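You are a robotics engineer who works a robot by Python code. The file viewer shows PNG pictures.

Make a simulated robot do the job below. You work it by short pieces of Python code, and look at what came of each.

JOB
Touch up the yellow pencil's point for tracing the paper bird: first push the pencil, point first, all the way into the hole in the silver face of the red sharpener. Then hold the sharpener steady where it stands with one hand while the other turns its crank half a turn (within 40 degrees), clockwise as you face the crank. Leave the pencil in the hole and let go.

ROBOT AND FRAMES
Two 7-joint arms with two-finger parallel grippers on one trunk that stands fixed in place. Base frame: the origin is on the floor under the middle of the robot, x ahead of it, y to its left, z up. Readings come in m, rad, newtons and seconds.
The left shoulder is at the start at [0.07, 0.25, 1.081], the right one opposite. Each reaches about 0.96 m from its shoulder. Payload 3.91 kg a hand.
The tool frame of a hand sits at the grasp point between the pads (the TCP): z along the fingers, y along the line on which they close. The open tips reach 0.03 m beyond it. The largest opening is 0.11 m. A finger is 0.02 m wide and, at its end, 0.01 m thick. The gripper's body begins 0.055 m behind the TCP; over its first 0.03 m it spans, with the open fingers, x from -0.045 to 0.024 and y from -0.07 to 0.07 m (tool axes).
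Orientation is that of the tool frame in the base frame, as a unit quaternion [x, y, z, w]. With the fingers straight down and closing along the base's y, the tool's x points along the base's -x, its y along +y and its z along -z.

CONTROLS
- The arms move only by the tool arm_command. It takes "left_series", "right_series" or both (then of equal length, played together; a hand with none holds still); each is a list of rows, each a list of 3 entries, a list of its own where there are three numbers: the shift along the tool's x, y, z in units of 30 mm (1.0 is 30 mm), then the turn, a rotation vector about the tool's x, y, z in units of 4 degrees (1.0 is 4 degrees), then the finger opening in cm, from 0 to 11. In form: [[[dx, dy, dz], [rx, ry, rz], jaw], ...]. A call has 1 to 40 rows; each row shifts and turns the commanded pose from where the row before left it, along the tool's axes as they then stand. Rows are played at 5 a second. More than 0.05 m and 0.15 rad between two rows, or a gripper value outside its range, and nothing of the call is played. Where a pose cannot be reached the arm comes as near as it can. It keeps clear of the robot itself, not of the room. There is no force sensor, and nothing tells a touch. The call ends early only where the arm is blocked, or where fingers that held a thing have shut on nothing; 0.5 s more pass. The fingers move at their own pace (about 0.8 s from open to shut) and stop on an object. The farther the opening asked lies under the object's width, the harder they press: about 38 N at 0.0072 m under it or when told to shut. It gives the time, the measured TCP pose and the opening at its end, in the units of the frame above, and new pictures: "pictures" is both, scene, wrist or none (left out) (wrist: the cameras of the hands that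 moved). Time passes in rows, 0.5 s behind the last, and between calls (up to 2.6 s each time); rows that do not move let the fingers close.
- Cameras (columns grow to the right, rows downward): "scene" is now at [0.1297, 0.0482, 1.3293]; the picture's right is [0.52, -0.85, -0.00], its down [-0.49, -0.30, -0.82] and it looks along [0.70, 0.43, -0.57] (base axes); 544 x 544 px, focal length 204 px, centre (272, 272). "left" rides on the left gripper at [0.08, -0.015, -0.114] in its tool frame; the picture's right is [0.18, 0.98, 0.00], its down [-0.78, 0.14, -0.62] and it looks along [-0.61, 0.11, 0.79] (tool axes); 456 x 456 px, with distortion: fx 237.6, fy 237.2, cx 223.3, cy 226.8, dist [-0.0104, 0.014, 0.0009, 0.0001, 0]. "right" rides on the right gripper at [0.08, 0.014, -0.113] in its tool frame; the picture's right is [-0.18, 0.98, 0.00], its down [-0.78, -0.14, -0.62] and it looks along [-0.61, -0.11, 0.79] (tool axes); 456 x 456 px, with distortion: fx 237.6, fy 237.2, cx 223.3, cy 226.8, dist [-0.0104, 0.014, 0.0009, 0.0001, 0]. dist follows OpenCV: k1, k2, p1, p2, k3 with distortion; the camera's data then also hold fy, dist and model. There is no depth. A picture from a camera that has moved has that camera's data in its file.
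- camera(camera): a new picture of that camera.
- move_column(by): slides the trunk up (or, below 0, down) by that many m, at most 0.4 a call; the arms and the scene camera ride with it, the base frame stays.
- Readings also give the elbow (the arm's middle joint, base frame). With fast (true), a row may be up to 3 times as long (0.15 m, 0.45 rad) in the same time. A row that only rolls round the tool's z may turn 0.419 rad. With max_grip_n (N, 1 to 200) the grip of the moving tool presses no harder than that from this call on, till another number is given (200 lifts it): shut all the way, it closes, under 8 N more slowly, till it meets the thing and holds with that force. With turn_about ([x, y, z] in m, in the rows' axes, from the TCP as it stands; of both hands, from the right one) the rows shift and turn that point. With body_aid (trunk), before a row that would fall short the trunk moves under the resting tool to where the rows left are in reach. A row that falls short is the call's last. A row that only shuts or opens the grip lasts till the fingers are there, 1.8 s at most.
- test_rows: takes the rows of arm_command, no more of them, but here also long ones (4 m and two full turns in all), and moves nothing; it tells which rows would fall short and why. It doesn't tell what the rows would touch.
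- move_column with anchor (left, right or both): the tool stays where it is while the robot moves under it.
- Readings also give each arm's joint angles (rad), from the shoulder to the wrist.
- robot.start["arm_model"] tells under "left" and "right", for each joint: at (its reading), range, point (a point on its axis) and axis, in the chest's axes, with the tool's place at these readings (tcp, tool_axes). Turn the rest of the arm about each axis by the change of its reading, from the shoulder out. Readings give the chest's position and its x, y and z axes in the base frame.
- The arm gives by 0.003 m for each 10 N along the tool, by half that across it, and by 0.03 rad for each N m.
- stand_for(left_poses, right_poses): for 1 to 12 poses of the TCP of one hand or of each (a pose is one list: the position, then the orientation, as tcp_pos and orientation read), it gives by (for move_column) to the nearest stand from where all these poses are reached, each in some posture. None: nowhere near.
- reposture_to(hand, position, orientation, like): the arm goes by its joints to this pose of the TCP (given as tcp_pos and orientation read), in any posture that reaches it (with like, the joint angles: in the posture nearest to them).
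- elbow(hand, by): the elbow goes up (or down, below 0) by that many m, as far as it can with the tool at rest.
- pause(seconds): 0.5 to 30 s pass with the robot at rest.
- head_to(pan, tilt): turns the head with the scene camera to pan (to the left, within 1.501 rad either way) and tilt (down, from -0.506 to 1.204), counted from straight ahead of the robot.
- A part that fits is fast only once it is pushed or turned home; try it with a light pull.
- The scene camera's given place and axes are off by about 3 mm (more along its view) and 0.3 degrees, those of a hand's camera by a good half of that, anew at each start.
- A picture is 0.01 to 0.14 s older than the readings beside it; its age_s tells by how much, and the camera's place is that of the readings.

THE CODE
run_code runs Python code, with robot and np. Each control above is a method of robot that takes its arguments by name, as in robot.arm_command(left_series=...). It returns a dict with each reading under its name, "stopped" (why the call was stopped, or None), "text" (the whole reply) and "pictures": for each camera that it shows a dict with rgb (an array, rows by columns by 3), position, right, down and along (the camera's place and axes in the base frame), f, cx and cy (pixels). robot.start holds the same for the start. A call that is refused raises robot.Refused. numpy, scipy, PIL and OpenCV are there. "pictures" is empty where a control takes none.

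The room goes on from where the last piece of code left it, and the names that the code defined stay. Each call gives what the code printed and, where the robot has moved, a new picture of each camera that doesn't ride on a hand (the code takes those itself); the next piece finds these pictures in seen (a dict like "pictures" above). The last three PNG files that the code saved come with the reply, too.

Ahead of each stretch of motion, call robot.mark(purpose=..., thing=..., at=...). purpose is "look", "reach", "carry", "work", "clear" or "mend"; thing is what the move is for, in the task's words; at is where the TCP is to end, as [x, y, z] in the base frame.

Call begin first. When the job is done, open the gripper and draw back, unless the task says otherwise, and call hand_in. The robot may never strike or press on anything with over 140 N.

Request:
begin()

```text
The code runs in /workdir/runs/start0.
t: 0.0
left_tcp_pos: [0.3845, 0.3765, 1.1093]
left_orientation: [-0.001, 1.0, -0.001, -0.001]
left_width: 0.11
left_joint angles: [2.026, 1.326, -1.389, 2.154, 2.039, -2.012, 0.944]
left_elbow: [0.1709, 0.6345, 1.1352]
right_tcp_pos: [0.5779, -0.0168, 1.153]
right_orientation: [0.0, 1.0, 0.0, -0.001]
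right_width: 0.1101
right_joint angles: [1.815, 0.244, -1.213, 1.408, -1.386, 2.011, -1.894]
right_elbow: [0.4505, -0.3278, 1.1846]
trunk travel left (down, up): [-0.516, 0.424]
chest position: [0.0051, 0.0016, 1.0805]
chest axes: [[1.0, 0.0004, -0.0035], [-0.0004, 1.0, -0.0015], [0.0035, 0.0015, 1.0]]
head pan, tilt: [0.552, 0.609]
at 0 s; pictures: scene
```

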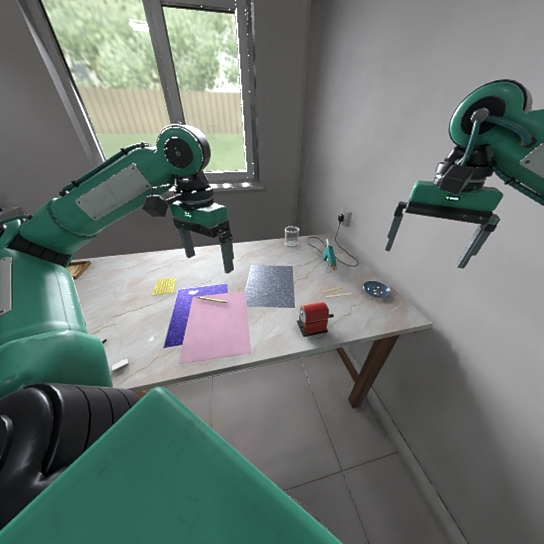

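```python
from PIL import Image
import cv2, json
s=robot.start
print({k:v for k,v in s.items() if k not in('pictures','text')})
def save(p,name,scale=2,crop=None):
    im=Image.fromarray(p['rgb'])
    if crop: im=im.crop(crop)
    im=im.resize((int(im.width*scale),int(im.height*scale)),Image.LANCZOS); im.save(name)
p=robot.camera(camera='scene')['pictures']['scene']
print({k:v for k,v in p.items() if k!='rgb'})
P0=p
save(p,'a.png',4,(140,210,420,380))
for c in('left','right'):
    p=robot.camera(camera=c)['pictures'][c]
    print({k:v for k,v in p.items() if k!='rgb'})
    save(p,c+'.png',2)
    globals()['P0'+c]=p
```

```text
{'stopped': None, 't': 0.0, 'left_tcp_pos': [0.3845, 0.3765, 1.1093], 'left_orientation': [-0.001, 1.0, -0.001, -0.001], 'left_width': 0.11, 'left_joint angles': [2.026, 1.326, -1.389, 2.154, 2.039, -2.012, 0.944], 'left_elbow': [0.1709, 0.6345, 1.1352], 'right_tcp_pos': [0.5779, -0.0168, 1.153], 'right_orientation': [0.0, 1.0, 0.0, -0.001], 'right_width': 0.1101, 'right_joint angles': [1.815, 0.244, -1.213, 1.408, -1.386, 2.011, -1.894], 'right_elbow': [0.4505, -0.3278, 1.1846], 'trunk travel left (down, up)': [-0.516, 0.424], 'chest position': [0.0051, 0.0016, 1.0805], 'chest axes': [[1.0, 0.0004, -0.0035], [-0.0004, 1.0, -0.0015], [0.0035, 0.0015, 1.0]], 'head pan, tilt': [0.552, 0.609], 'arm_model': {'left': {'at': [2.02598, 1.32645, -1.38841, 2.15321, 2.03802, -2.01184, 0.9444], 'range': [[-1.15192, 2.96706], [-0.40143, 2.56563], [-2.56563, 2.56563], [0.03491, 2.51327], [-2.86234, 2.86234], [-2.00713, 2.00713], [-3.00197, 3.00197]], 'point': [[0.0662, 0.1728, 0.0008], [0.0662, 0.2484, 0.0009], [0.0923, 0.3648, 0.014], [0.1685, 0.6317, 0.056], [0.2432, 0.5585, 0.115], [0.3761, 0.3741, 0.2229], [0.3764, 0.3742, 0.1679]], 'axis': [[0.0, -1.0, -0.0015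], [-0.4427, -0.0013, 0.8967], [-0.2169, -0.9701, -0.1085], [0.5932, -0.0427, -0.804], [-0.5282, 0.733, -0.4286], [-0.8096, -0.5869, -0.006], [-0.006, -0.002, 1.0]], 'slides': [False, False, False, False, False, False, False], 'tcp': [0.3772, 0.3744, 0.0329], 'tool_axes': [[-1.0, -0.0009, -0.006], [-0.0009, 1.0, 0.002], [0.006, 0.002, -1.0]]}, 'right': {'at': [1.81549, 0.24365, -1.21353, 1.40778, -1.38614, 2.01079, -1.89368], 'range': [[-1.15192, 2.96706], [-0.40143, 2.56563], [-2.56563, 2.56563], [0.03491, 2.51327], [-2.86234, 2.86234], [-2.00713, 2.00713], [-3.00197, 3.00197]], 'point': [[0.0662, -0.176, 0.0003], [0.0662, -0.2516, 0.0002], [0.1791, -0.2806, 0.0288], [0.4452, -0.3301, 0.1034], [0.4969, -0.2363, 0.1576], [0.5684, -0.0206, 0.2656], [0.5687, -0.0205, 0.2106]], 'axis': [[0.0, -1.0, -0.0015], [0.2457, 0.0014, -0.9693], [0.9407, -0.2417, 0.2381], [-0.312, -0.3408, 0.8869], [0.2841, 0.8573, 0.4293], [-0.9485, 0.3168, -0.005], [0.006, 0.0019, -1.0]], 'slides': [False, False, False, False, False, False, False], 'tcp': [0.5695, -0.0202, 0.0756], 'tool_axes': [[-1.0, -0.0005, -0.006], [-0.0005, 1.0, 0.0019], [0.006, 0.0019, -1.0]]}}}
{'position': array([0.1297, 0.0482, 1.3293]), 'right': array([ 5.243e-01, -8.515e-01, -6.000e-04]), 'down': array([-0.4896, -0.3009, -0.8184]), 'along': array([ 0.6967,  0.4294, -0.5747]), 'f': 204.4, 'cx': 272.0, 'cy': 272.0, 'age_s': 0.04}
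{'position': array([0.3049, 0.3637, 1.2234]), 'right': array([-0.1797,  0.9837, -0.0014]), 'down': array([0.777 , 0.1429, 0.613 ]), 'along': array([ 0.6032,  0.1091, -0.79  ]), 'f': 237.6, 'cx': 223.3, 'cy': 226.8, 'fy': 237.2, 'dist': array([-0.0104,  0.014 ,  0.0009,  0.0001,  0.    ]), 'model': 'radial', 'age_s': 0.047}
{'position': array([ 0.4981, -0.0022,  1.2654]), 'right': array([ 1.774e-01,  9.841e-01, -7.000e-04]), 'down': array([ 0.7767, -0.1397,  0.6141]), 'along': array([ 0.6042, -0.1095, -0.7892]), 'f': 237.6, 'cx': 223.3, 'cy': 226.8, 'fy': 237.2, 'dist': array([-0.0104,  0.014 ,  0.0009,  0.0001,  0.    ]), 'model': 'radial', 'age_s': 0.028}
at 0 s; pictures: a.png, left.png, right.png
```

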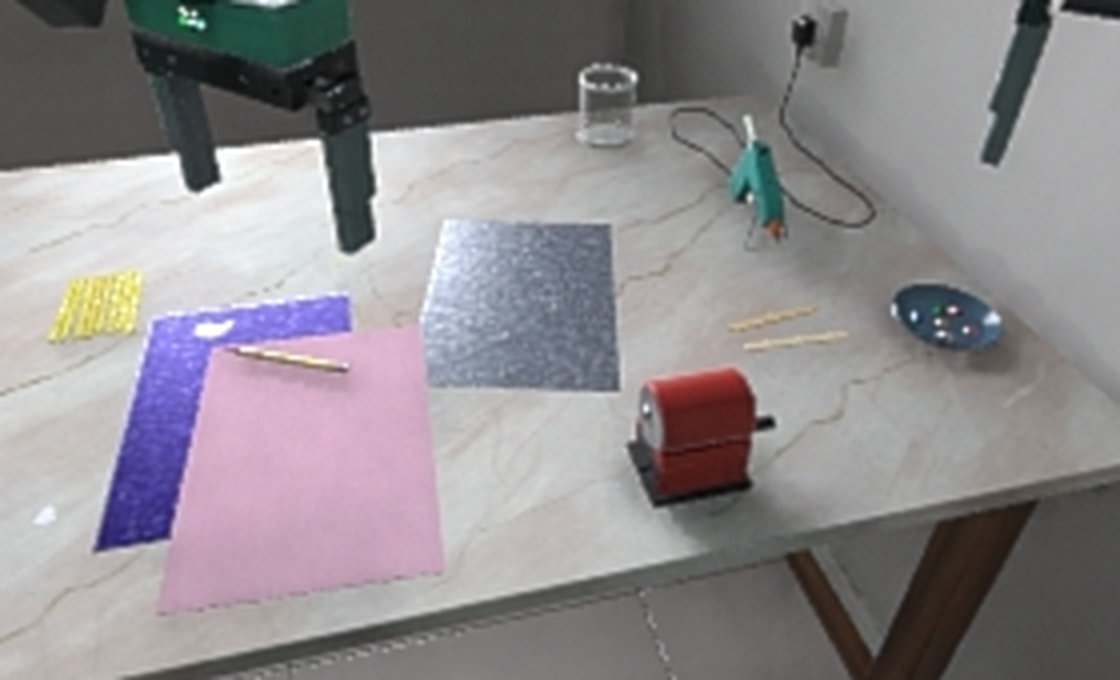

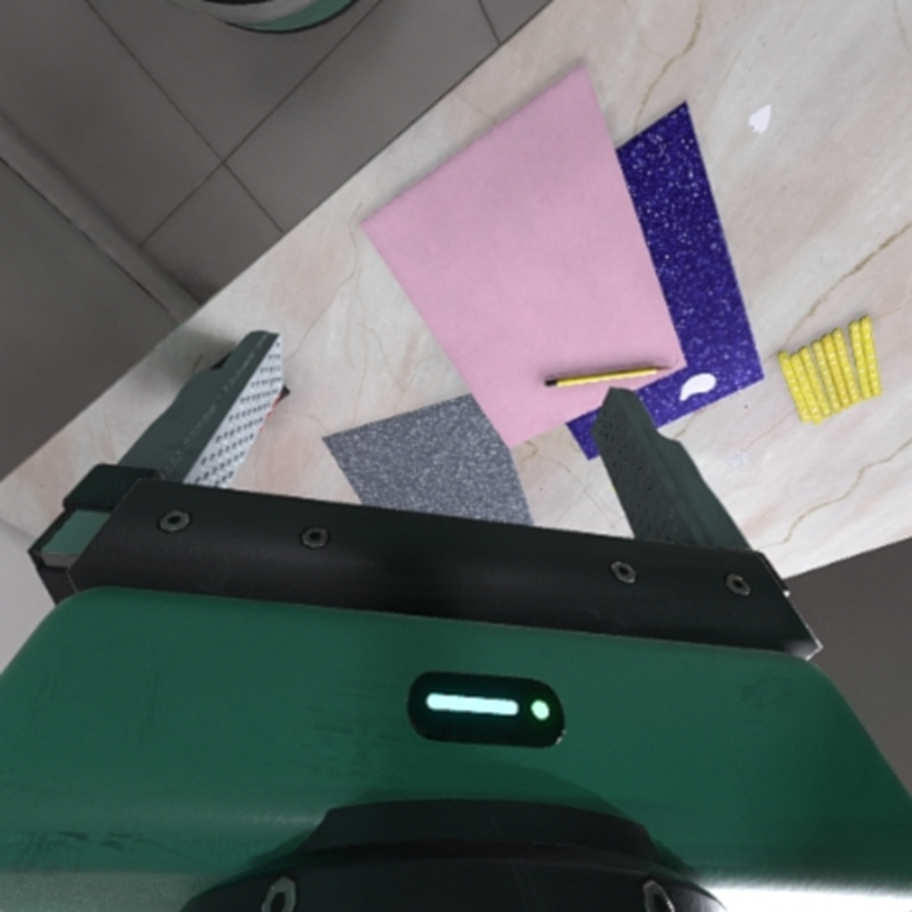

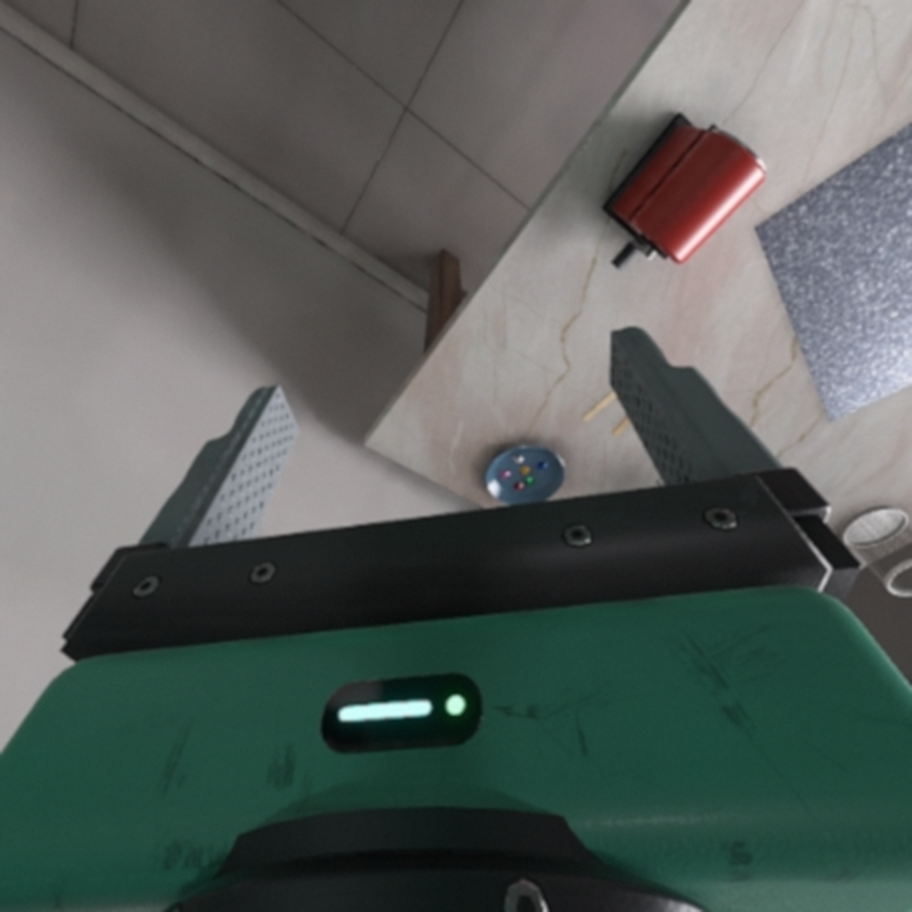

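```python
from scipy.spatial.transform import Rotation as Rot, Slerp
np.set_printoptions(precision=4,suppress=True)
def ray(p,u,v):
    if 'dist' in p:
        K=np.array([[p['f'],0,p['cx']],[0,p['fy'],p['cy']],[0,0,1]])
        x,y=cv2.undistortPoints(np.array([[[u,v]]],float),K,np.array(p['dist'],float))[0,0]
    else: x,y=(u-p['cx'])/p['f'],(v-p['cy'])/p['f']
    d=x*p['right']+y*p['down']+p['along']
    return np.array(p['position']),d/np.linalg.norm(d)
def proj(p,X):
    X=np.atleast_2d(X)-p['position']
    c=np.stack([X@p['right'],X@p['down'],X@p['along']],1)
    if 'dist' in p:
        K=np.array([[p['f'],0,p['cx']],[0,p['fy'],p['cy']],[0,0,1]])
        return cv2.projectPoints(c,np.zeros(3),np.zeros(3),K,np.array(p['dist'],float))[0][:,0]
    return c[:,:2]/c[:,2:]*p['f']+[p['cx'],p['cy']]
def tri(*rs):
    A=np.zeros((3,3));b=np.zeros(3)
    for o,d in rs:
        M=np.eye(3)-np.outer(d,d);A+=M;b+=M@o
    X=np.linalg.solve(A,b)
    return X,[float(np.linalg.norm(np.cross(X-o,d)).round(4)) for o,d in rs]
def onz(p,u,v,z):
    o,d=ray(p,u,v);return o+d*(z-o[2])/d[2]
def zoom(p,name,crop,scale=8,pts=None,lines=None,grid=10):
    im=Image.fromarray(p['rgb']).crop(crop); im=np.array(im.resize((int(im.width*scale),int(im.height*scale)),Image.BICUBIC))
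    f=lambda q:(int(round((q[0]-crop[0]+.5)*scale)),int(round((q[1]-crop[1]+.5)*scale)))
    for u in range(-(-crop[0]//grid)*grid,crop[2],grid):
        x=f((u,0))[0]; cv2.line(im,(x,0),(x,8),(0,255,255),1); cv2.putText(im,str(u),(x-12,22),0,.4,(0,255,255),1)
    for v in range(-(-crop[1]//grid)*grid,crop[3],grid):
        y=f((0,v))[1]; cv2.line(im,(0,y),(8,y),(0,255,255),1); cv2.putText(im,str(v),(10,y+4),0,.4,(0,255,255),1)
    if pts is not None:
        for q in proj(p,np.array(pts)): cv2.circle(im,f(q),2,(0,255,0),-1)
    if lines is not None:
        for L in lines:
            q=proj(p,np.array(L))
            for a,b in zip(q[:-1],q[1:]): cv2.line(im,f(a),f(b),(0,255,0),1)
    Image.fromarray(im).save(name)
S=lambda x,y:(140+x/4-.5,210+y/4-.5)
H=lambda x,y:(x/2-.5,y/2-.5)
for a,b in [((160,612),(583,63)),((443,572),(360,222)),((95,551),(686,101)),((152,317),(764,377)),((619,390),(323,437)),((349,367),(546,384)),((225,348),(672,368))]:
    print(tri(ray(P0,*S(*a)),ray(P0left,*H(*b))))
print(tri(ray(P0,*S(619,390)),ray(P0right,*H(755,228)),ray(P0left,*H(323,437))))
print(tri(ray(P0,*S(611,224)),ray(P0right,*H(833,421))))
print('knob end',tri(ray(P0,*S(774,422)),ray(P0right,*H(615,265))))
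zoom(P0,'a.png',(280,285,350,350),14)
zoom(P0right,'b.png',(290,45,395,145),9)
zoom(P0left,'c.png',(260,165,365,215),9)
```

```text
(array([0.2742, 0.4584, 0.7668]), [0.0015, 0.0015])
(array([0.4132, 0.3028, 0.7608]), [0.0005, 0.0005])
(array([0.2813, 0.5443, 0.7673]), [0.0011, 0.0011])
(array([0.482 , 0.7301, 0.782 ]), [0.0013, 0.0013])
(array([0.6611, 0.2752, 0.7602]), [0.0015, 0.0015])
(array([0.5387, 0.5126, 0.771 ]), [0.0028, 0.0028])
(array([0.4936, 0.636 , 0.7738]), [0.0017, 0.0017])
(array([0.6602, 0.275 , 0.7609]), [0.0017, 0.0005, 0.0013])
(array([0.9063, 0.4093, 0.7728]), [0.0013, 0.0013])
knob end (array([0.6555, 0.1274, 0.8061]), [0.0008, 0.0008])
at 0 s; pictures: a.png, b.png, c.png
```

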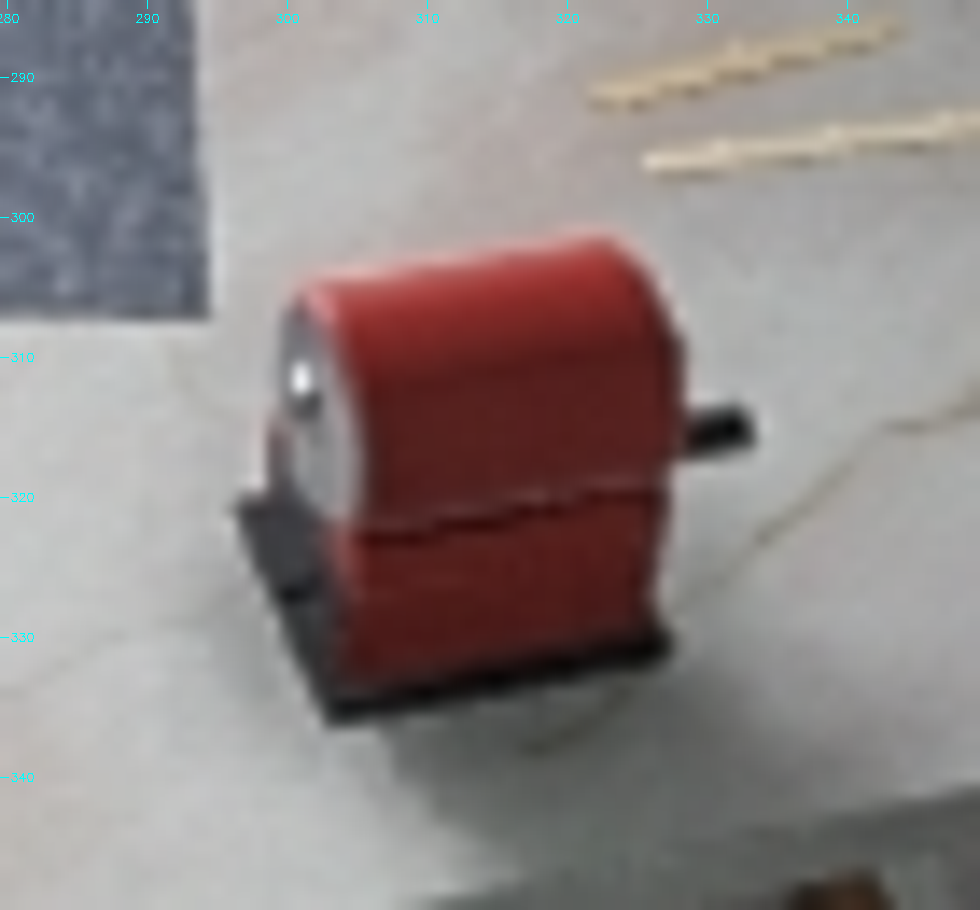

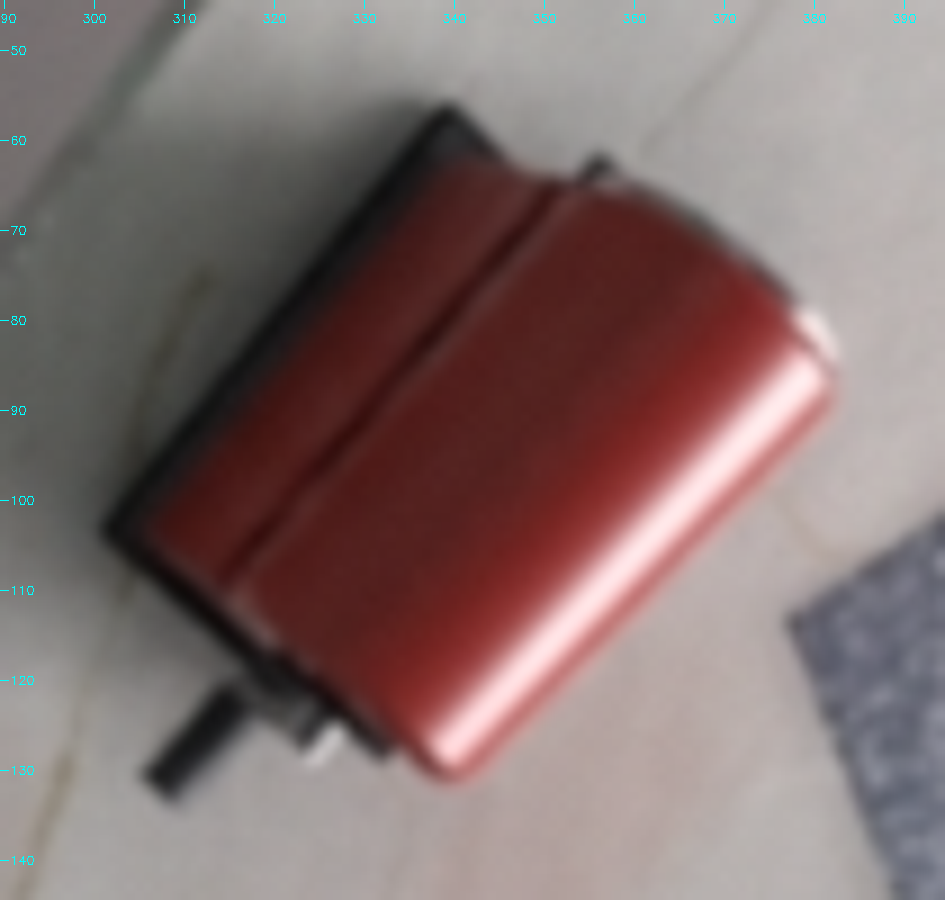

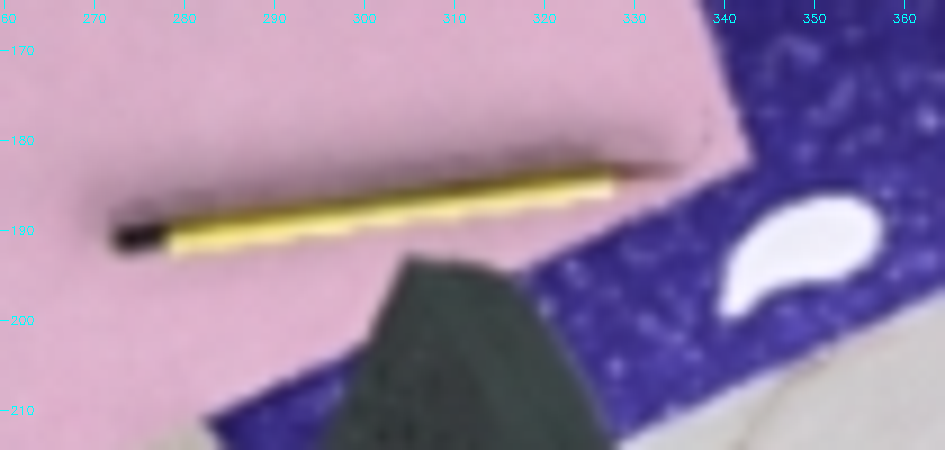

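```python
A=tri(ray(P0,303,336),ray(P0right,339.5,55.7));print(A)
B=tri(ray(P0,327.7,331.3),ray(P0right,300.8,103));print(B)
for z in(0.755,0.76,0.765):
    a=onz(P0right,339.5,55.7,z);b=onz(P0right,300.8,103,z);print(z,a,b,np.linalg.norm(b-a),np.degrees(np.arctan2(*(b-a)[[1,0]])))
    a=onz(P0,303,336,z);b=onz(P0,327.7,331.3,z);c=onz(P0,296.3,321.3,z);print(z,a,b,c,np.linalg.norm(b-a),np.degrees(np.arctan2(*(b-a)[[1,0]])),np.linalg.norm(c-a),np.degrees(np.arctan2(*(c-a)[[1,0]])))
    a=onz(P0left,271.7,191,z+.005);b=onz(P0left,336,183.3,z+.005);print('pencil',a,b,np.linalg.norm(b-a),np.degrees(np.arctan2(*(b-a)[[1,0]])))
print('knob end',tri(ray(P0,333,314.7),ray(P0right,306.5,131.8)))
print('table edge',onz(P0,431,324,.76),onz(P0,170,381,.76),onz(P0right,*H(366,441),.76),onz(P0right,*H(689,0),.76))
print('wall', onz(P0,334,234,.76),onz(P0right,*H(0,35),0),onz(P0right,*H(425,310),0))
print('dish',onz(P0,376,289,.77),'sticks',onz(P0,325,296,.76),onz(P0,351,293,.76))
```

```text
(array([0.5502, 0.1878, 0.7687]), [0.0006, 0.0006])
(array([0.6124, 0.125 , 0.7676]), [0.0007, 0.0007])
0.755 [0.5518 0.1936 0.755 ] [0.6154 0.129  0.755 ] 0.09073505019108437 -45.428363768005056
0.755 [0.5602 0.1906 0.755 ] [0.6229 0.126  0.755 ] [0.6064 0.2383 0.755 ] 0.08999545428265072 -45.84777879009218 0.06643429913221485 45.90344496896907
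pencil [0.5406 0.5149 0.76  ] [0.4972 0.646  0.76  ] 0.13810252696775163 108.34853891775096
0.76 [0.5512 0.1917 0.76  ] [0.6143 0.1277 0.76  ] 0.08984618802228456 -45.42836376800502
0.76 [0.5564 0.1893 0.76  ] [0.6186 0.1253 0.76  ] [0.6023 0.2366 0.76  ] 0.08921193126086197 -45.84777879009219 0.06585590544309584 45.903444968969076
pencil [0.5381 0.5133 0.765 ] [0.4951 0.6429 0.765 ] 0.13661242633150053 108.34853891775096
0.765 [0.5507 0.1898 0.765 ] [0.6131 0.1264 0.765 ] 0.08895732585348479 -45.42836376800501
0.765 [0.5527 0.1881 0.765 ] [0.6143 0.1247 0.765 ] [0.5981 0.235  0.765 ] 0.0884284082390733 -45.84777879009217 0.06527751175397668 45.90344496896909
pencil [0.5355 0.5116 0.77  ] [0.493  0.6399 0.77  ] 0.1351223256952496 108.34853891775099
knob end (array([0.6546, 0.1268, 0.8079]), [0.0, 0.0])
table edge [ 0.8419 -0.1767  0.76  ] [0.2277 0.439  0.76  ] [ 0.8436 -0.1742  0.76  ] [0.4807 0.1892 0.76  ]
wall [1.4047 0.354  0.76  ] [ 0.2724 -0.8617  0.    ] [ 0.9627 -0.1495  0.    ]
dish [0.9322 0.0231 0.77  ] sticks [0.7874 0.1952 0.76  ] [0.8632 0.1081 0.76  ]
at 0 s; pictures: none, as the robot has not moved
```

```python
zoom(P0left,'a.png',(70,150,170,250),9)
zoom(P0right,'b.png',(70,180,170,280),9)
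zoom(P0,'c.png',(130,115,260,285),6)
Z=np.array([0,0,1.])
def hd(deg): return np.array([np.cos(np.radians(deg)),np.sin(np.radians(deg)),0])
def ori(xhead,tilt):
    # tool x heading (deg); tilt>0: fingers lean toward +x heading (camera goes up)
    h=hd(xhead);t=np.radians(tilt)
    z=h*np.sin(t)-Z*np.cos(t); x=h*np.cos(t)+Z*np.sin(t)
    return Rot.from_matrix(np.stack([x,np.cross(z,x),z],1))
a=hd(-45.5);b=hd(44.5)
C=np.array([0.605,0.180,0])
o,d=ray(P0,301.3,312.2); Hh=o+d*((C-o)@b)/(d@b);print('hole',Hh,(Hh-C)@a)
def pose(p,R): return list(map(float,p))+list(map(float,R.as_quat()))
gp=np.array([0.529,0.533,0.77])
Rg=ori(288.3,-30); Ri=ori(134.5,-30)
L=[pose(gp-Rg.apply([0,0,.027]),Rg),pose(Hh-a*.13-Ri.apply([0,0,.027]),Ri),pose(Hh-a*.05-Ri.apply([0,0,.027]),Ri),pose(Hh+a*.025,Ri)]
Rr=[pose(Hh+a*.05,ori(134.5,30)),pose(np.array([0.66,0.12,0.82]),ori(134.5,45)),pose(np.array([0.66,0.12,0.88]),ori(134.5,45))]
print(robot.stand_for(left_poses=L,right_poses=Rr)['text'])
```

```text
hole [0.5741 0.2114 0.8453] -0.04408709051225594
by: None
at 0 s; pictures: scene, a.png, b.png, c.png
```

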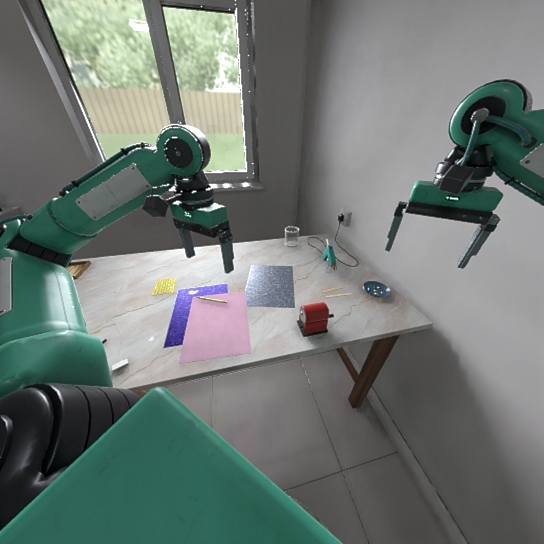

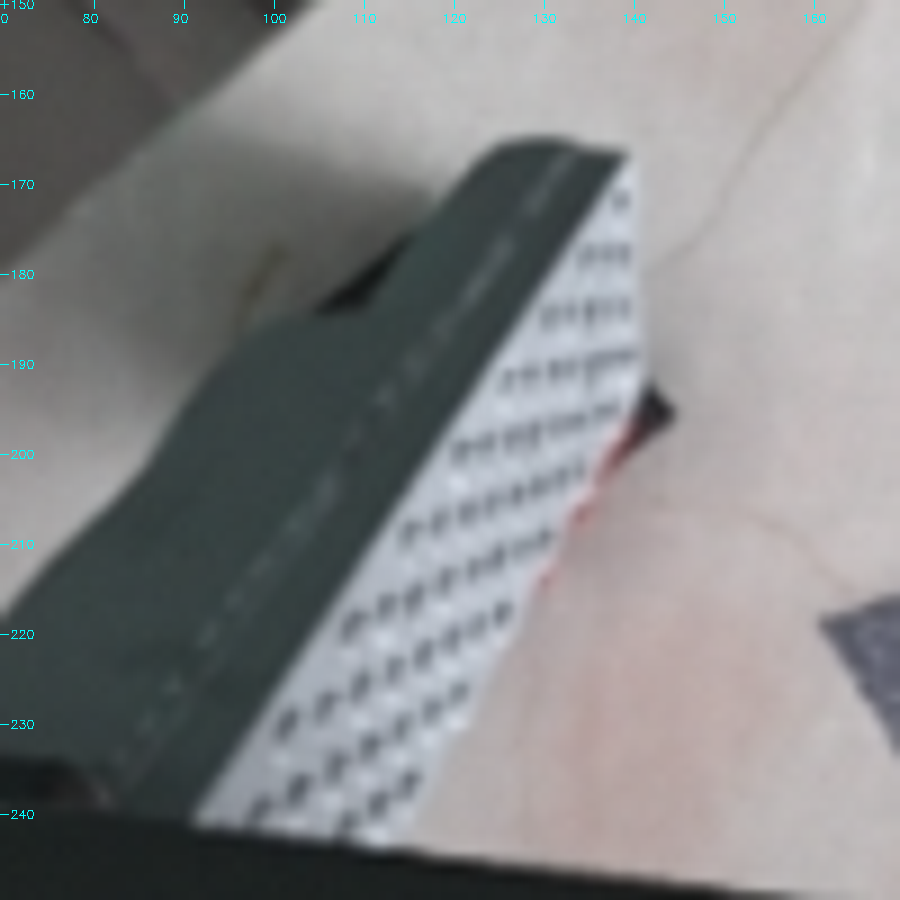

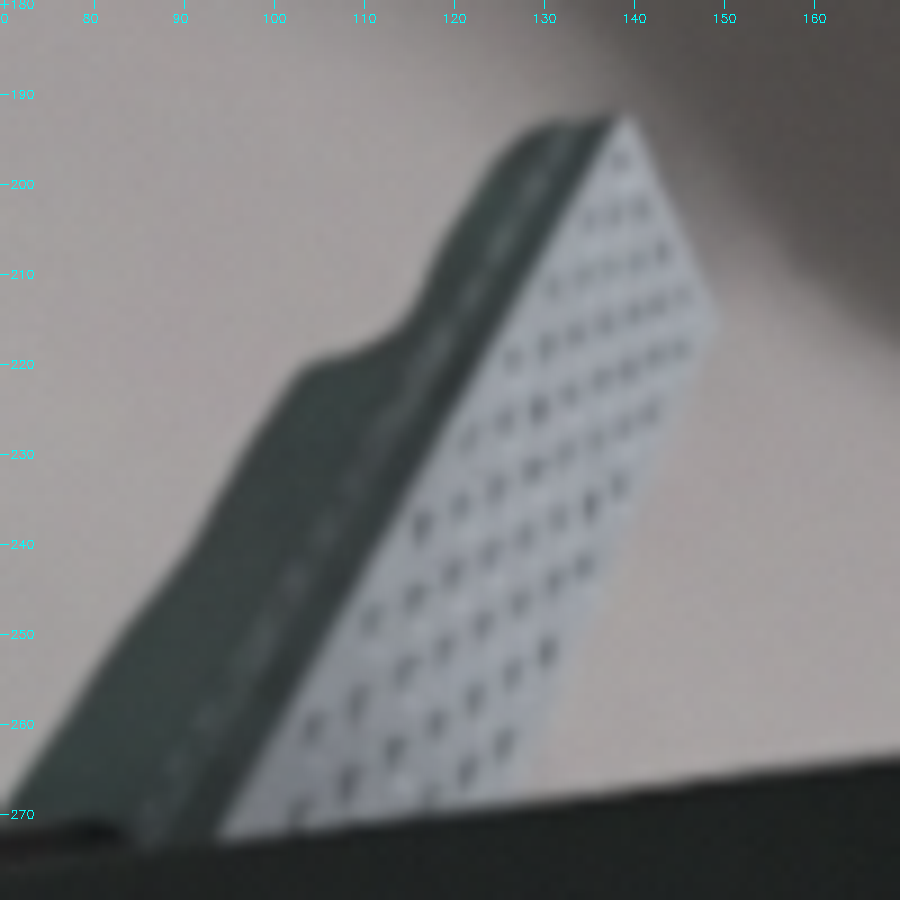

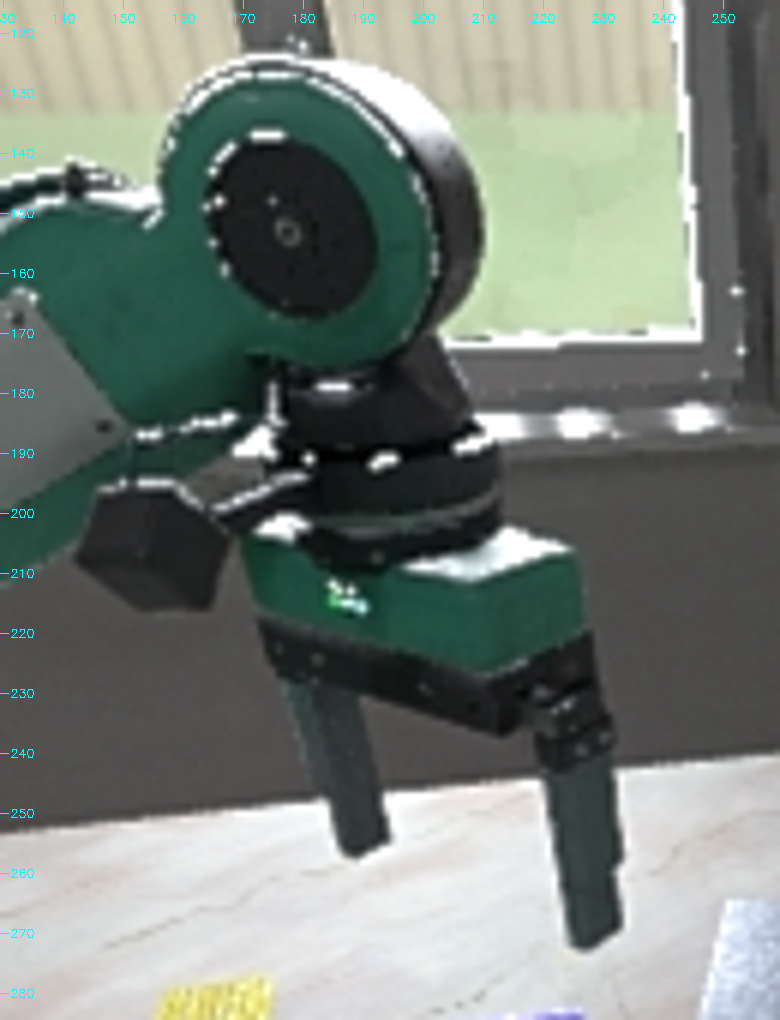

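```python
st=robot.start
def tool_of(r,h): return np.array(r[h+'_tcp_pos']),Rot.from_quat(r[h+'_orientation'])
for h,p,px in(('left',P0left,[(139.7,166.5),(141.3,191),(90.7,241),(112.5,243)]),('right',P0right,[(139,192),(149.7,215),(93.3,273),(126.5,269)])):
    T,R=tool_of(st,h)
    for q in px:
        o,d=ray(p,*q);o=R.inv().apply(o-T);d=R.inv().apply(d);print(h,o+d*(-.055-o[1])/d[1])
for l in L: print('L',robot.stand_for(left_poses=[l])['text'])
for l in Rr: print('R',robot.stand_for(right_poses=[l])['text'])
for t in(0,-10,-20,-25):
    R=ori(288.3,t);print(t,robot.stand_for(left_poses=[pose(gp-R.apply([0,0,.027]),R)])['text'])
from scipy.optimize import least_squares
AM=st['arm_model']
def fk(h,q,chest=None):
    m=AM[h];R=np.eye(3);t=np.zeros(3);pts=[]
    for i in range(7):
        ax=np.array(m['axis'][i]);ax=ax/np.linalg.norm(ax);pt=np.array(m['point'][i])
        pts.append(R@pt+t)
        Ri_=Rot.from_rotvec(ax*(q[i]-m['at'][i])).as_matrix()
        t=t+R@(pt-Ri_@pt);R=R@Ri_
    c=np.array(st['chest position']) if chest is None else chest
    CA=np.array(st['chest axes']).T
    return c+CA@(R@np.array(m['tcp'])+t),Rot.from_matrix(CA@R@np.array(m['tool_axes']).T),[c+CA@x for x in pts]
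def ik(h,p,R,q0,chest=None,w=0.003):
    lo,hi=np.array(AM[h]['range']).T
    q0=np.clip(q0,lo+1e-3,hi-1e-3)
    def f(q):
        P,Q,_=fk(h,q,chest);return np.r_[P-p,.3*(Q*R.inv()).as_rotvec(),w*(q-q0)]
    s=least_squares(f,q0,bounds=(lo,hi),max_nfev=60);return s.x,np.linalg.norm(s.fun[:6])
qL=np.array(st['left_joint angles']);qR=np.array(st['right_joint angles'])
for t in(0,-10,-20,-25,-30):
    R=ori(288.3,t);q,e=ik('left',gp-R.apply([0,0,.027]),R,qL+[0,0,0,0,0,0,1.2]);print(t,q,e,fk('left',q)[2][3])
for l in L[1:]:
    q,e=ik('left',np.array(l[:3]),Rot.from_quat(l[3:]),qL);print(q,e,fk('left',q)[2][3])
for l in Rr:
    q,e=ik('right',np.array(l[:3]),Rot.from_quat(l[3:]),qR);print(q,e,fk('right',q)[2][3])
```

```text
left [ 0.0074 -0.055   0.0319]
left [-0.012  -0.055   0.0336]
left [ 0.0067 -0.055  -0.0406]
left [-0.0118 -0.055  -0.0216]
right [ 0.012  -0.055   0.0271]
right [-0.0074 -0.055   0.0275]
right [ 0.0121 -0.055  -0.0435]
right [-0.0072 -0.055  -0.0241]
L by: 0.0
L by: 0.0
L by: 0.0
L by: 0.0
R by: 0.0
R by: None
R by: None
0 by: 0.0
-10 by: 0.0
-20 by: 0.0
-25 by: 0.0
0 [ 1.5218  1.3363 -1.7545  1.6726  1.5353 -1.3418  2.2311] 3.523642955655691e-05 [0.1828 0.6346 1.0717]
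-10 [ 1.5282  1.2779 -1.7698  1.6974  1.3986 -1.4545  2.3382] 3.5615569421918556e-05 [0.205  0.6274 1.0711]
-20 [ 1.5324  1.2111 -1.7997  1.7076  1.2855 -1.5713  2.4252] 3.682779128822312e-05 [0.2298 0.6177 1.0702]
-25 [ 1.5341  1.1753 -1.8205  1.7071  1.237  -1.6293  2.4623] 3.76182041785938e-05 [0.2427 0.6118 1.0695]
-30 [ 1.5355  1.1382 -1.845   1.703   1.1934 -1.6863  2.4958] 3.850353617723902e-05 [0.2559 0.6052 1.0689]
[ 1.5631  1.4263 -1.713   2.2658  1.4421 -0.9339  0.0626] 7.704748646440256e-05 [0.1482 0.6431 1.0774]
[ 1.498   1.1958 -1.6263  2.1521  1.3798 -0.9675  0.2018] 6.586003093628798e-05 [0.2356 0.615  1.0677]
[ 1.4419  0.9549 -1.6033  1.9707  1.3101 -0.9656  0.2775] 5.99222690529069e-05 [0.3163 0.5651 1.0483]
[ 1.3277 -0.1003 -1.3172  0.9324 -1.4194  1.5277 -1.3511] 2.7322194737132368e-05 [ 0.4571 -0.1905  0.9904]
[ 1.2755 -0.1028 -1.203   0.6112 -1.2797  1.6327 -1.6666] 7.265711153641103e-05 [ 0.4524 -0.1902  0.9725]
[ 1.3416 -0.0762 -1.1832  0.6862 -1.2405  1.6719 -1.5755] 5.2526641429228686e-05 [ 0.4602 -0.2009  0.998 ]
at 0 s; pictures: scene
```

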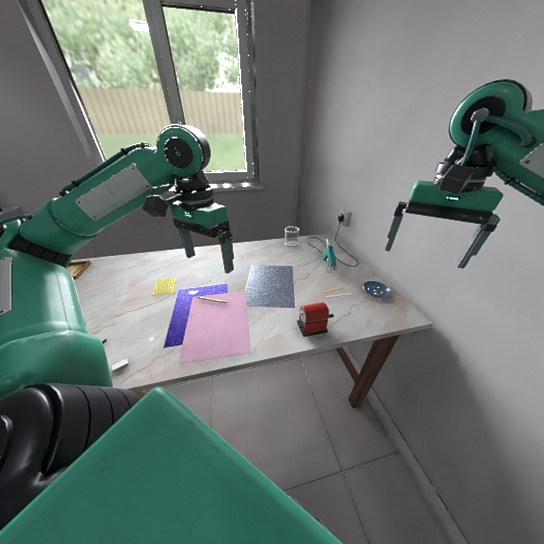

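```python
for t in(0,15,20,25,30,35,40):
    R=ori(134.5,t);K=np.array([0.647,0.134,0.845])
    ps=[pose(K+0.038*(-Z*np.cos(th)-b*np.sin(th))-R.apply([0,0,.018]),R) for th in(0,np.pi/2,np.pi)]
    print(t,robot.stand_for(right_poses=ps)['text'],ik('right',np.array(ps[0][:3]),R,qR))
def sm(s): return s*s*(3-2*s)
def rows_of(p0,R0,path):
    rows=[];p,R=np.array(p0),R0
    for P,Q,j in path:
        d=R.inv().apply(P-p);r=(R.inv()*Q).as_rotvec()
        rows.append([list(map(float,d/.03)),list(map(float,np.degrees(r)/4)),float(j)]);p,R=P,Q
    return rows
def ease(n,r=.3):
    t=(np.arange(n)+.5)/n; v=np.minimum(1,np.minimum(t,1-t)/r); return np.cumsum(v)/v.sum()
def line(p0,R0,p1,R1,j0,j1,n):
    rv=(R0.inv()*R1).as_rotvec()
    return [(p0+(p1-p0)*s,R0*Rot.from_rotvec(rv*s),j0+(j1-j0)*s) for s in ease(n)]
pR,RR=tool_of(st,'right');pL,RL=tool_of(st,'left')
for t in (20,30):
    R=ori(134.5,t)
    path=[(Hh+a*.05+Z*.1,ori(134.5,30),11),(Hh+a*.05,ori(134.5,30),11),(Hh+a*.11+.05*Z,R,11)]+[(K+0.038*(-Z*np.cos(th)-b*np.sin(th))-R.apply([0,0,.018]),R,2) for th in np.linspace(0,np.pi,5)]
    print(robot.test_rows(right_series=rows_of(pR,RR,path))['text'])
path=[(gp-Rg.apply([0,0,.127]),Rg,4),(gp-Rg.apply([0,0,.027]),Rg,4),(gp+Z*.12,Rg,1),(np.array([.48,.42,.92]),ori(210,-30),1),(Hh-a*.13-Ri.apply([0,0,.027]),Ri,1),(Hh-a*.05-Ri.apply([0,0,.027]),Ri,1)]
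print(robot.test_rows(left_series=rows_of(pL,RL,path)))
zoom(P0left,'a.png',(280,180,380,280),9)
zoom(P0right,'b.png',(290,150,390,250),9)
```

```text
0 by: 0.0 (array([ 1.4158, -0.1069, -1.4964,  1.0004, -1.7493,  1.5635, -1.245 ]), np.float64(3.4149359267259864e-05))
15 by: 0.0 (array([ 1.3711, -0.0748, -1.404 ,  0.9209, -1.5821,  1.5402, -1.3722]), np.float64(3.044331527926765e-05))
20 by: 0.0 (array([ 1.3544, -0.07  , -1.3729,  0.8859, -1.527 ,  1.5413, -1.4174]), np.float64(3.0876658354351396e-05))
25 by: 0.0 (array([ 1.3371, -0.0686, -1.3413,  0.8462, -1.4732,  1.5473, -1.4634]), np.float64(3.283796698123055e-05))
30 by: 0.0 (array([ 1.3197, -0.0708, -1.309 ,  0.8015, -1.421 ,  1.5585, -1.5098]), np.float64(3.678609824679247e-05))
35 by: 0.0 (array([ 1.3025, -0.0768, -1.2757,  0.7512, -1.3709,  1.5748, -1.5567]), np.float64(4.322077974397638e-05))
40 by: None (array([ 1.286 , -0.0871, -1.2413,  0.6945, -1.3236,  1.5965, -1.6039]), np.float64(5.289260059268018e-05))
every row is in reach
every row is in reach
{'stopped': None, 'text': 'every row is in reach', 'every row is in reach': '', 'pictures': {}}
at 0 s; pictures: scene, a.png, b.png
```

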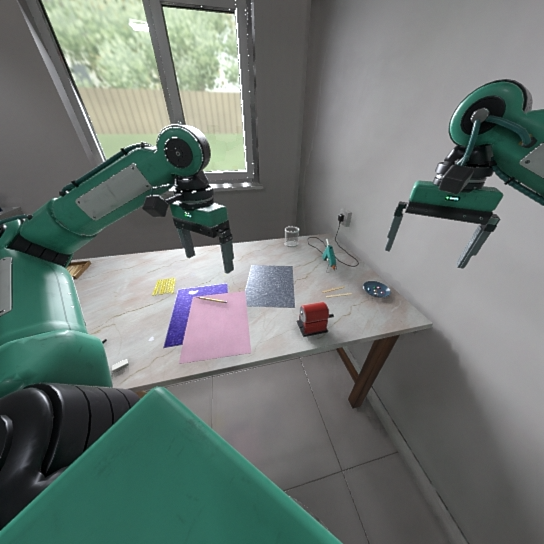

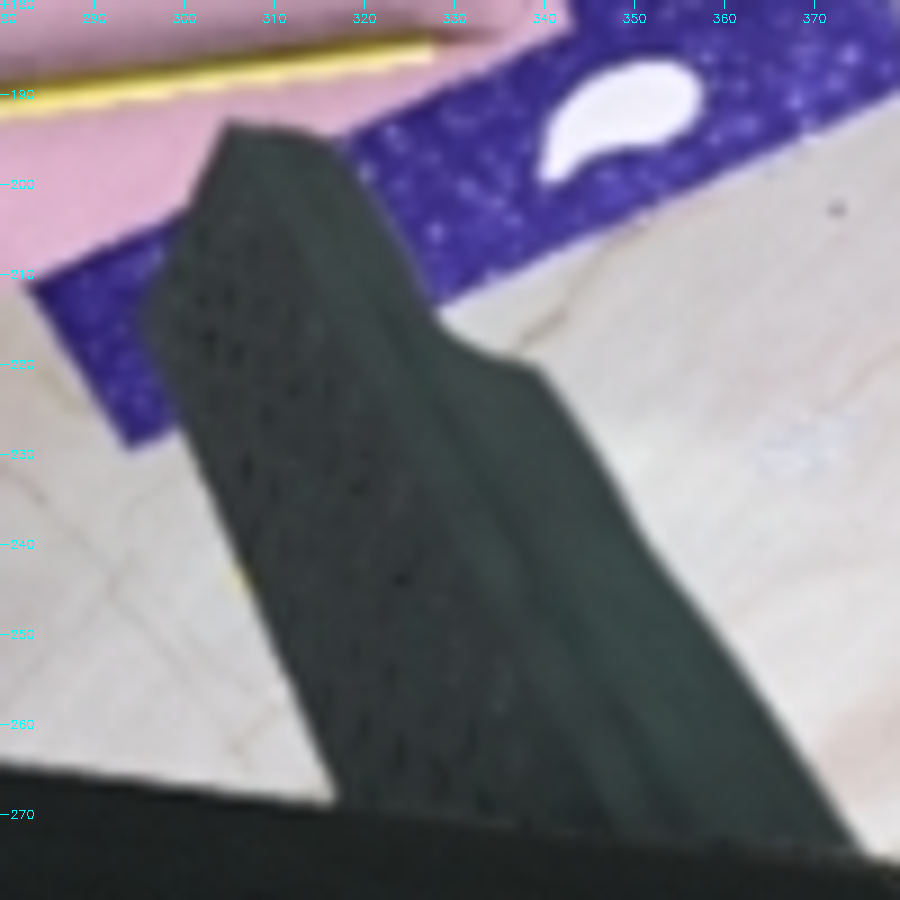

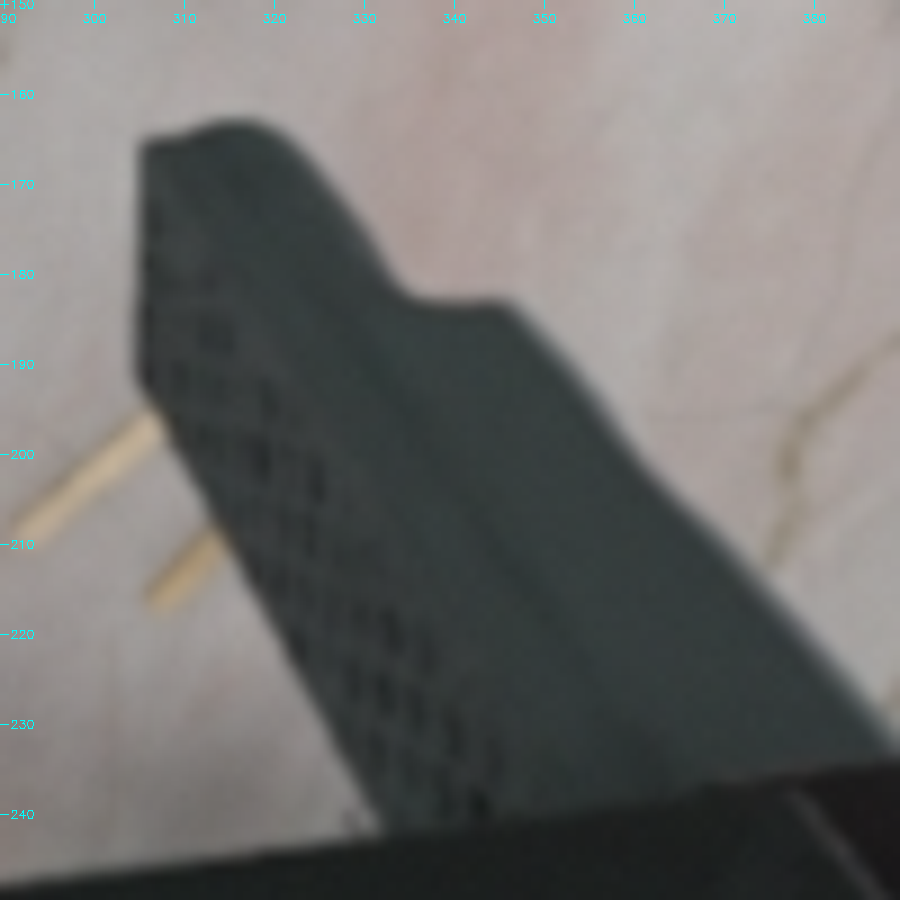

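```python
cmd={'left':[pL,RL,11.],'right':[pR,RR,11.]}
LOG=[]
def go(left=None,right=None,pictures='wrist',**kw):
    args={}
    for h,path in(('left',left),('right',right)):
        if path is not None: args[h+'_series']=rows_of(cmd[h][0],cmd[h][1],path)
    r=robot.arm_command(pictures=pictures,**args,**kw)
    for h,path in(('left',left),('right',right)):
        if path is not None:
            cmd[h]=list(path[-1]);T,R=tool_of(r,h)
            print(h,'tcp',T,'err mm',(T-cmd[h][0])*1e3,'rot err deg',np.degrees((R*cmd[h][1].inv()).as_rotvec()),'w',r[h+'_width'],'q',r[h+'_joint angles'])
    print('t',r['t'],'stopped',r['stopped'],'chest',r.get('chest position'))
    LOG.append(r);return r
def shot(c,n=6):
    ps=[robot.camera(camera=c)['pictures'][c] for _ in range(n)]
    p=dict(ps[-1]);p['rgb']=np.mean([q['rgb'] for q in ps],0).round().astype(np.uint8);return p
butt=np.array([0.5365,0.5122,0.768]);u=hd(108.35)
gp=butt+u*.035
Rg=ori(288.35,-25)
G=np.array([0.0036,0,0.029])  # grip point in the tool frame
pre=gp-Rg.apply(G)+Z*.085-u*.015
robot.mark(purpose='reach',thing='yellow pencil',at=list(map(float,gp-Rg.apply(G))))
r=go(left=line(pL,RL,pre,Rg,11,4,19))
L1=shot('left');L1['tool']=tool_of(r,'left');save(L1,'a.png',2)
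```

```text
left tcp [0.5327 0.5239 0.8835] err mm [-0.3348  1.2529  2.6956] rot err deg [0.0648 0.0109 0.0676] w 0.0401 q [1.634, 1.215, -1.71, 1.756, 1.286, -1.815, 2.407]
t 4.9 stopped None chest [0.0046, 0.0017, 1.0814]
at 5 s; pictures: scene, a.png
```

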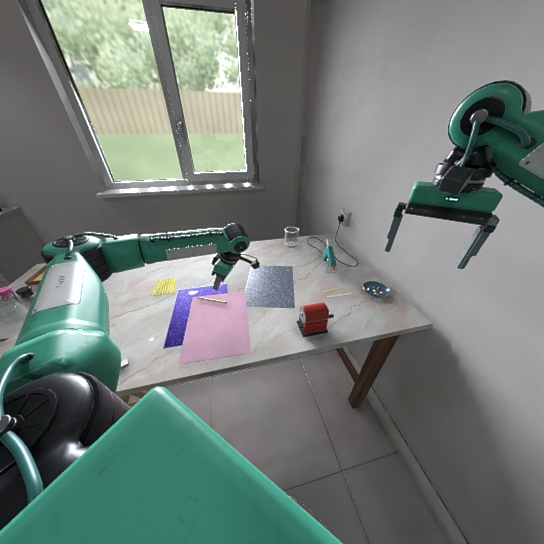

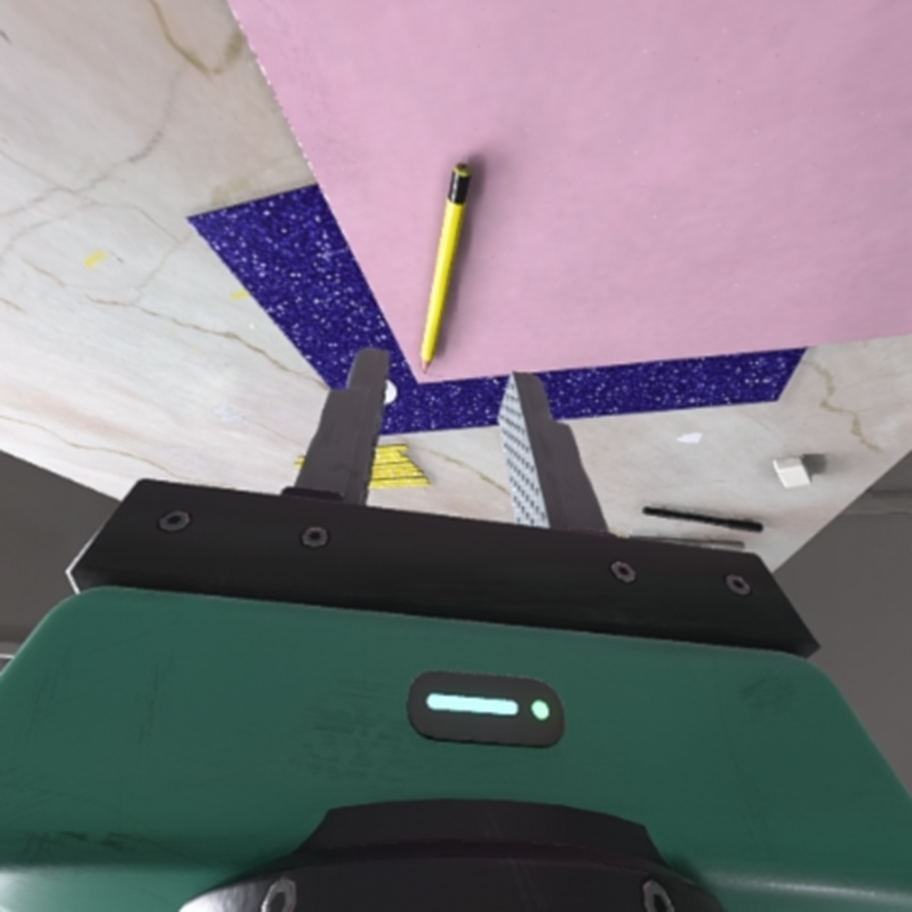

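```python
c=robot.camera(camera='left');print(c['text']);print(r['text'])
print({k:v for k,v in L1.items() if k!='rgb'});print({k:v for k,v in r['pictures']['left'].items() if k!='rgb'})
zoom(L1,'a.png',(170,70,280,220),7)
zoom(L1,'b.png',(80,80,180,130),9)
zoom(L1,'c.png',(360,160,420,215),9)
```

```text
taken
t: 4.9
left_tcp_pos: [0.5327, 0.5239, 0.8835]
left_orientation: [0.792, -0.571, -0.176, -0.127]
left_width: 0.0401
left_joint angles: [1.634, 1.215, -1.71, 1.756, 1.286, -1.815, 2.407]
left_elbow: [0.2292, 0.618, 1.0902]
right_tcp_pos: [0.5775, -0.0167, 1.1532]
right_orientation: [-0.001, 1.0, 0.0, -0.001]
right_width: 0.1101
right_joint angles: [1.813, 0.244, -1.213, 1.412, -1.386, 2.011, -1.89]
right_elbow: [0.4492, -0.3273, 1.183]
left joints allow a turn about the tool's z of: [5.411, -0.524]
trunk travel left (down, up): [-0.516, 0.424]
chest position: [0.0046, 0.0017, 1.0814]
chest axes: [[1.0, 0.0, -0.0039], [0.0, 1.0, -0.0016], [0.0039, 0.0016, 1.0]]
head pan, tilt: [0.552, 0.609]
{'position': array([0.5835, 0.4154, 0.9525]), 'right': array([-0.8827, -0.464 , -0.0748]), 'down': array([-0.2723,  0.3752,  0.8861]), 'along': array([-0.383 ,  0.8025, -0.4575]), 'f': 237.6, 'cx': 223.3, 'cy': 226.8, 'fy': 237.2, 'dist': array([-0.0104,  0.014 ,  0.0009,  0.0001,  0.    ]), 'model': 'radial', 'age_s': 0.019, 'tool': (array([0.5327, 0.5239, 0.8835]), Rotation.from_matrix(array([[ 0.2863, -0.9488, -0.1337],
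                            [-0.8594, -0.3159,  0.402 ],
                            [-0.4236, -0.0002, -0.9058]])))}
{'position': array([0.5835, 0.4154, 0.9525]), 'right': array([-0.8827, -0.464 , -0.0748]), 'down': array([-0.2723,  0.3752,  0.8861]), 'along': array([-0.383 ,  0.8025, -0.4575]), 'f': 237.6, 'cx': 223.3, 'cy': 226.8, 'fy': 237.2, 'dist': array([-0.0104,  0.014 ,  0.0009,  0.0001,  0.    ]), 'model': 'radial', 'age_s': 0.019}
at 5 s; pictures: a.png, b.png, c.png
```

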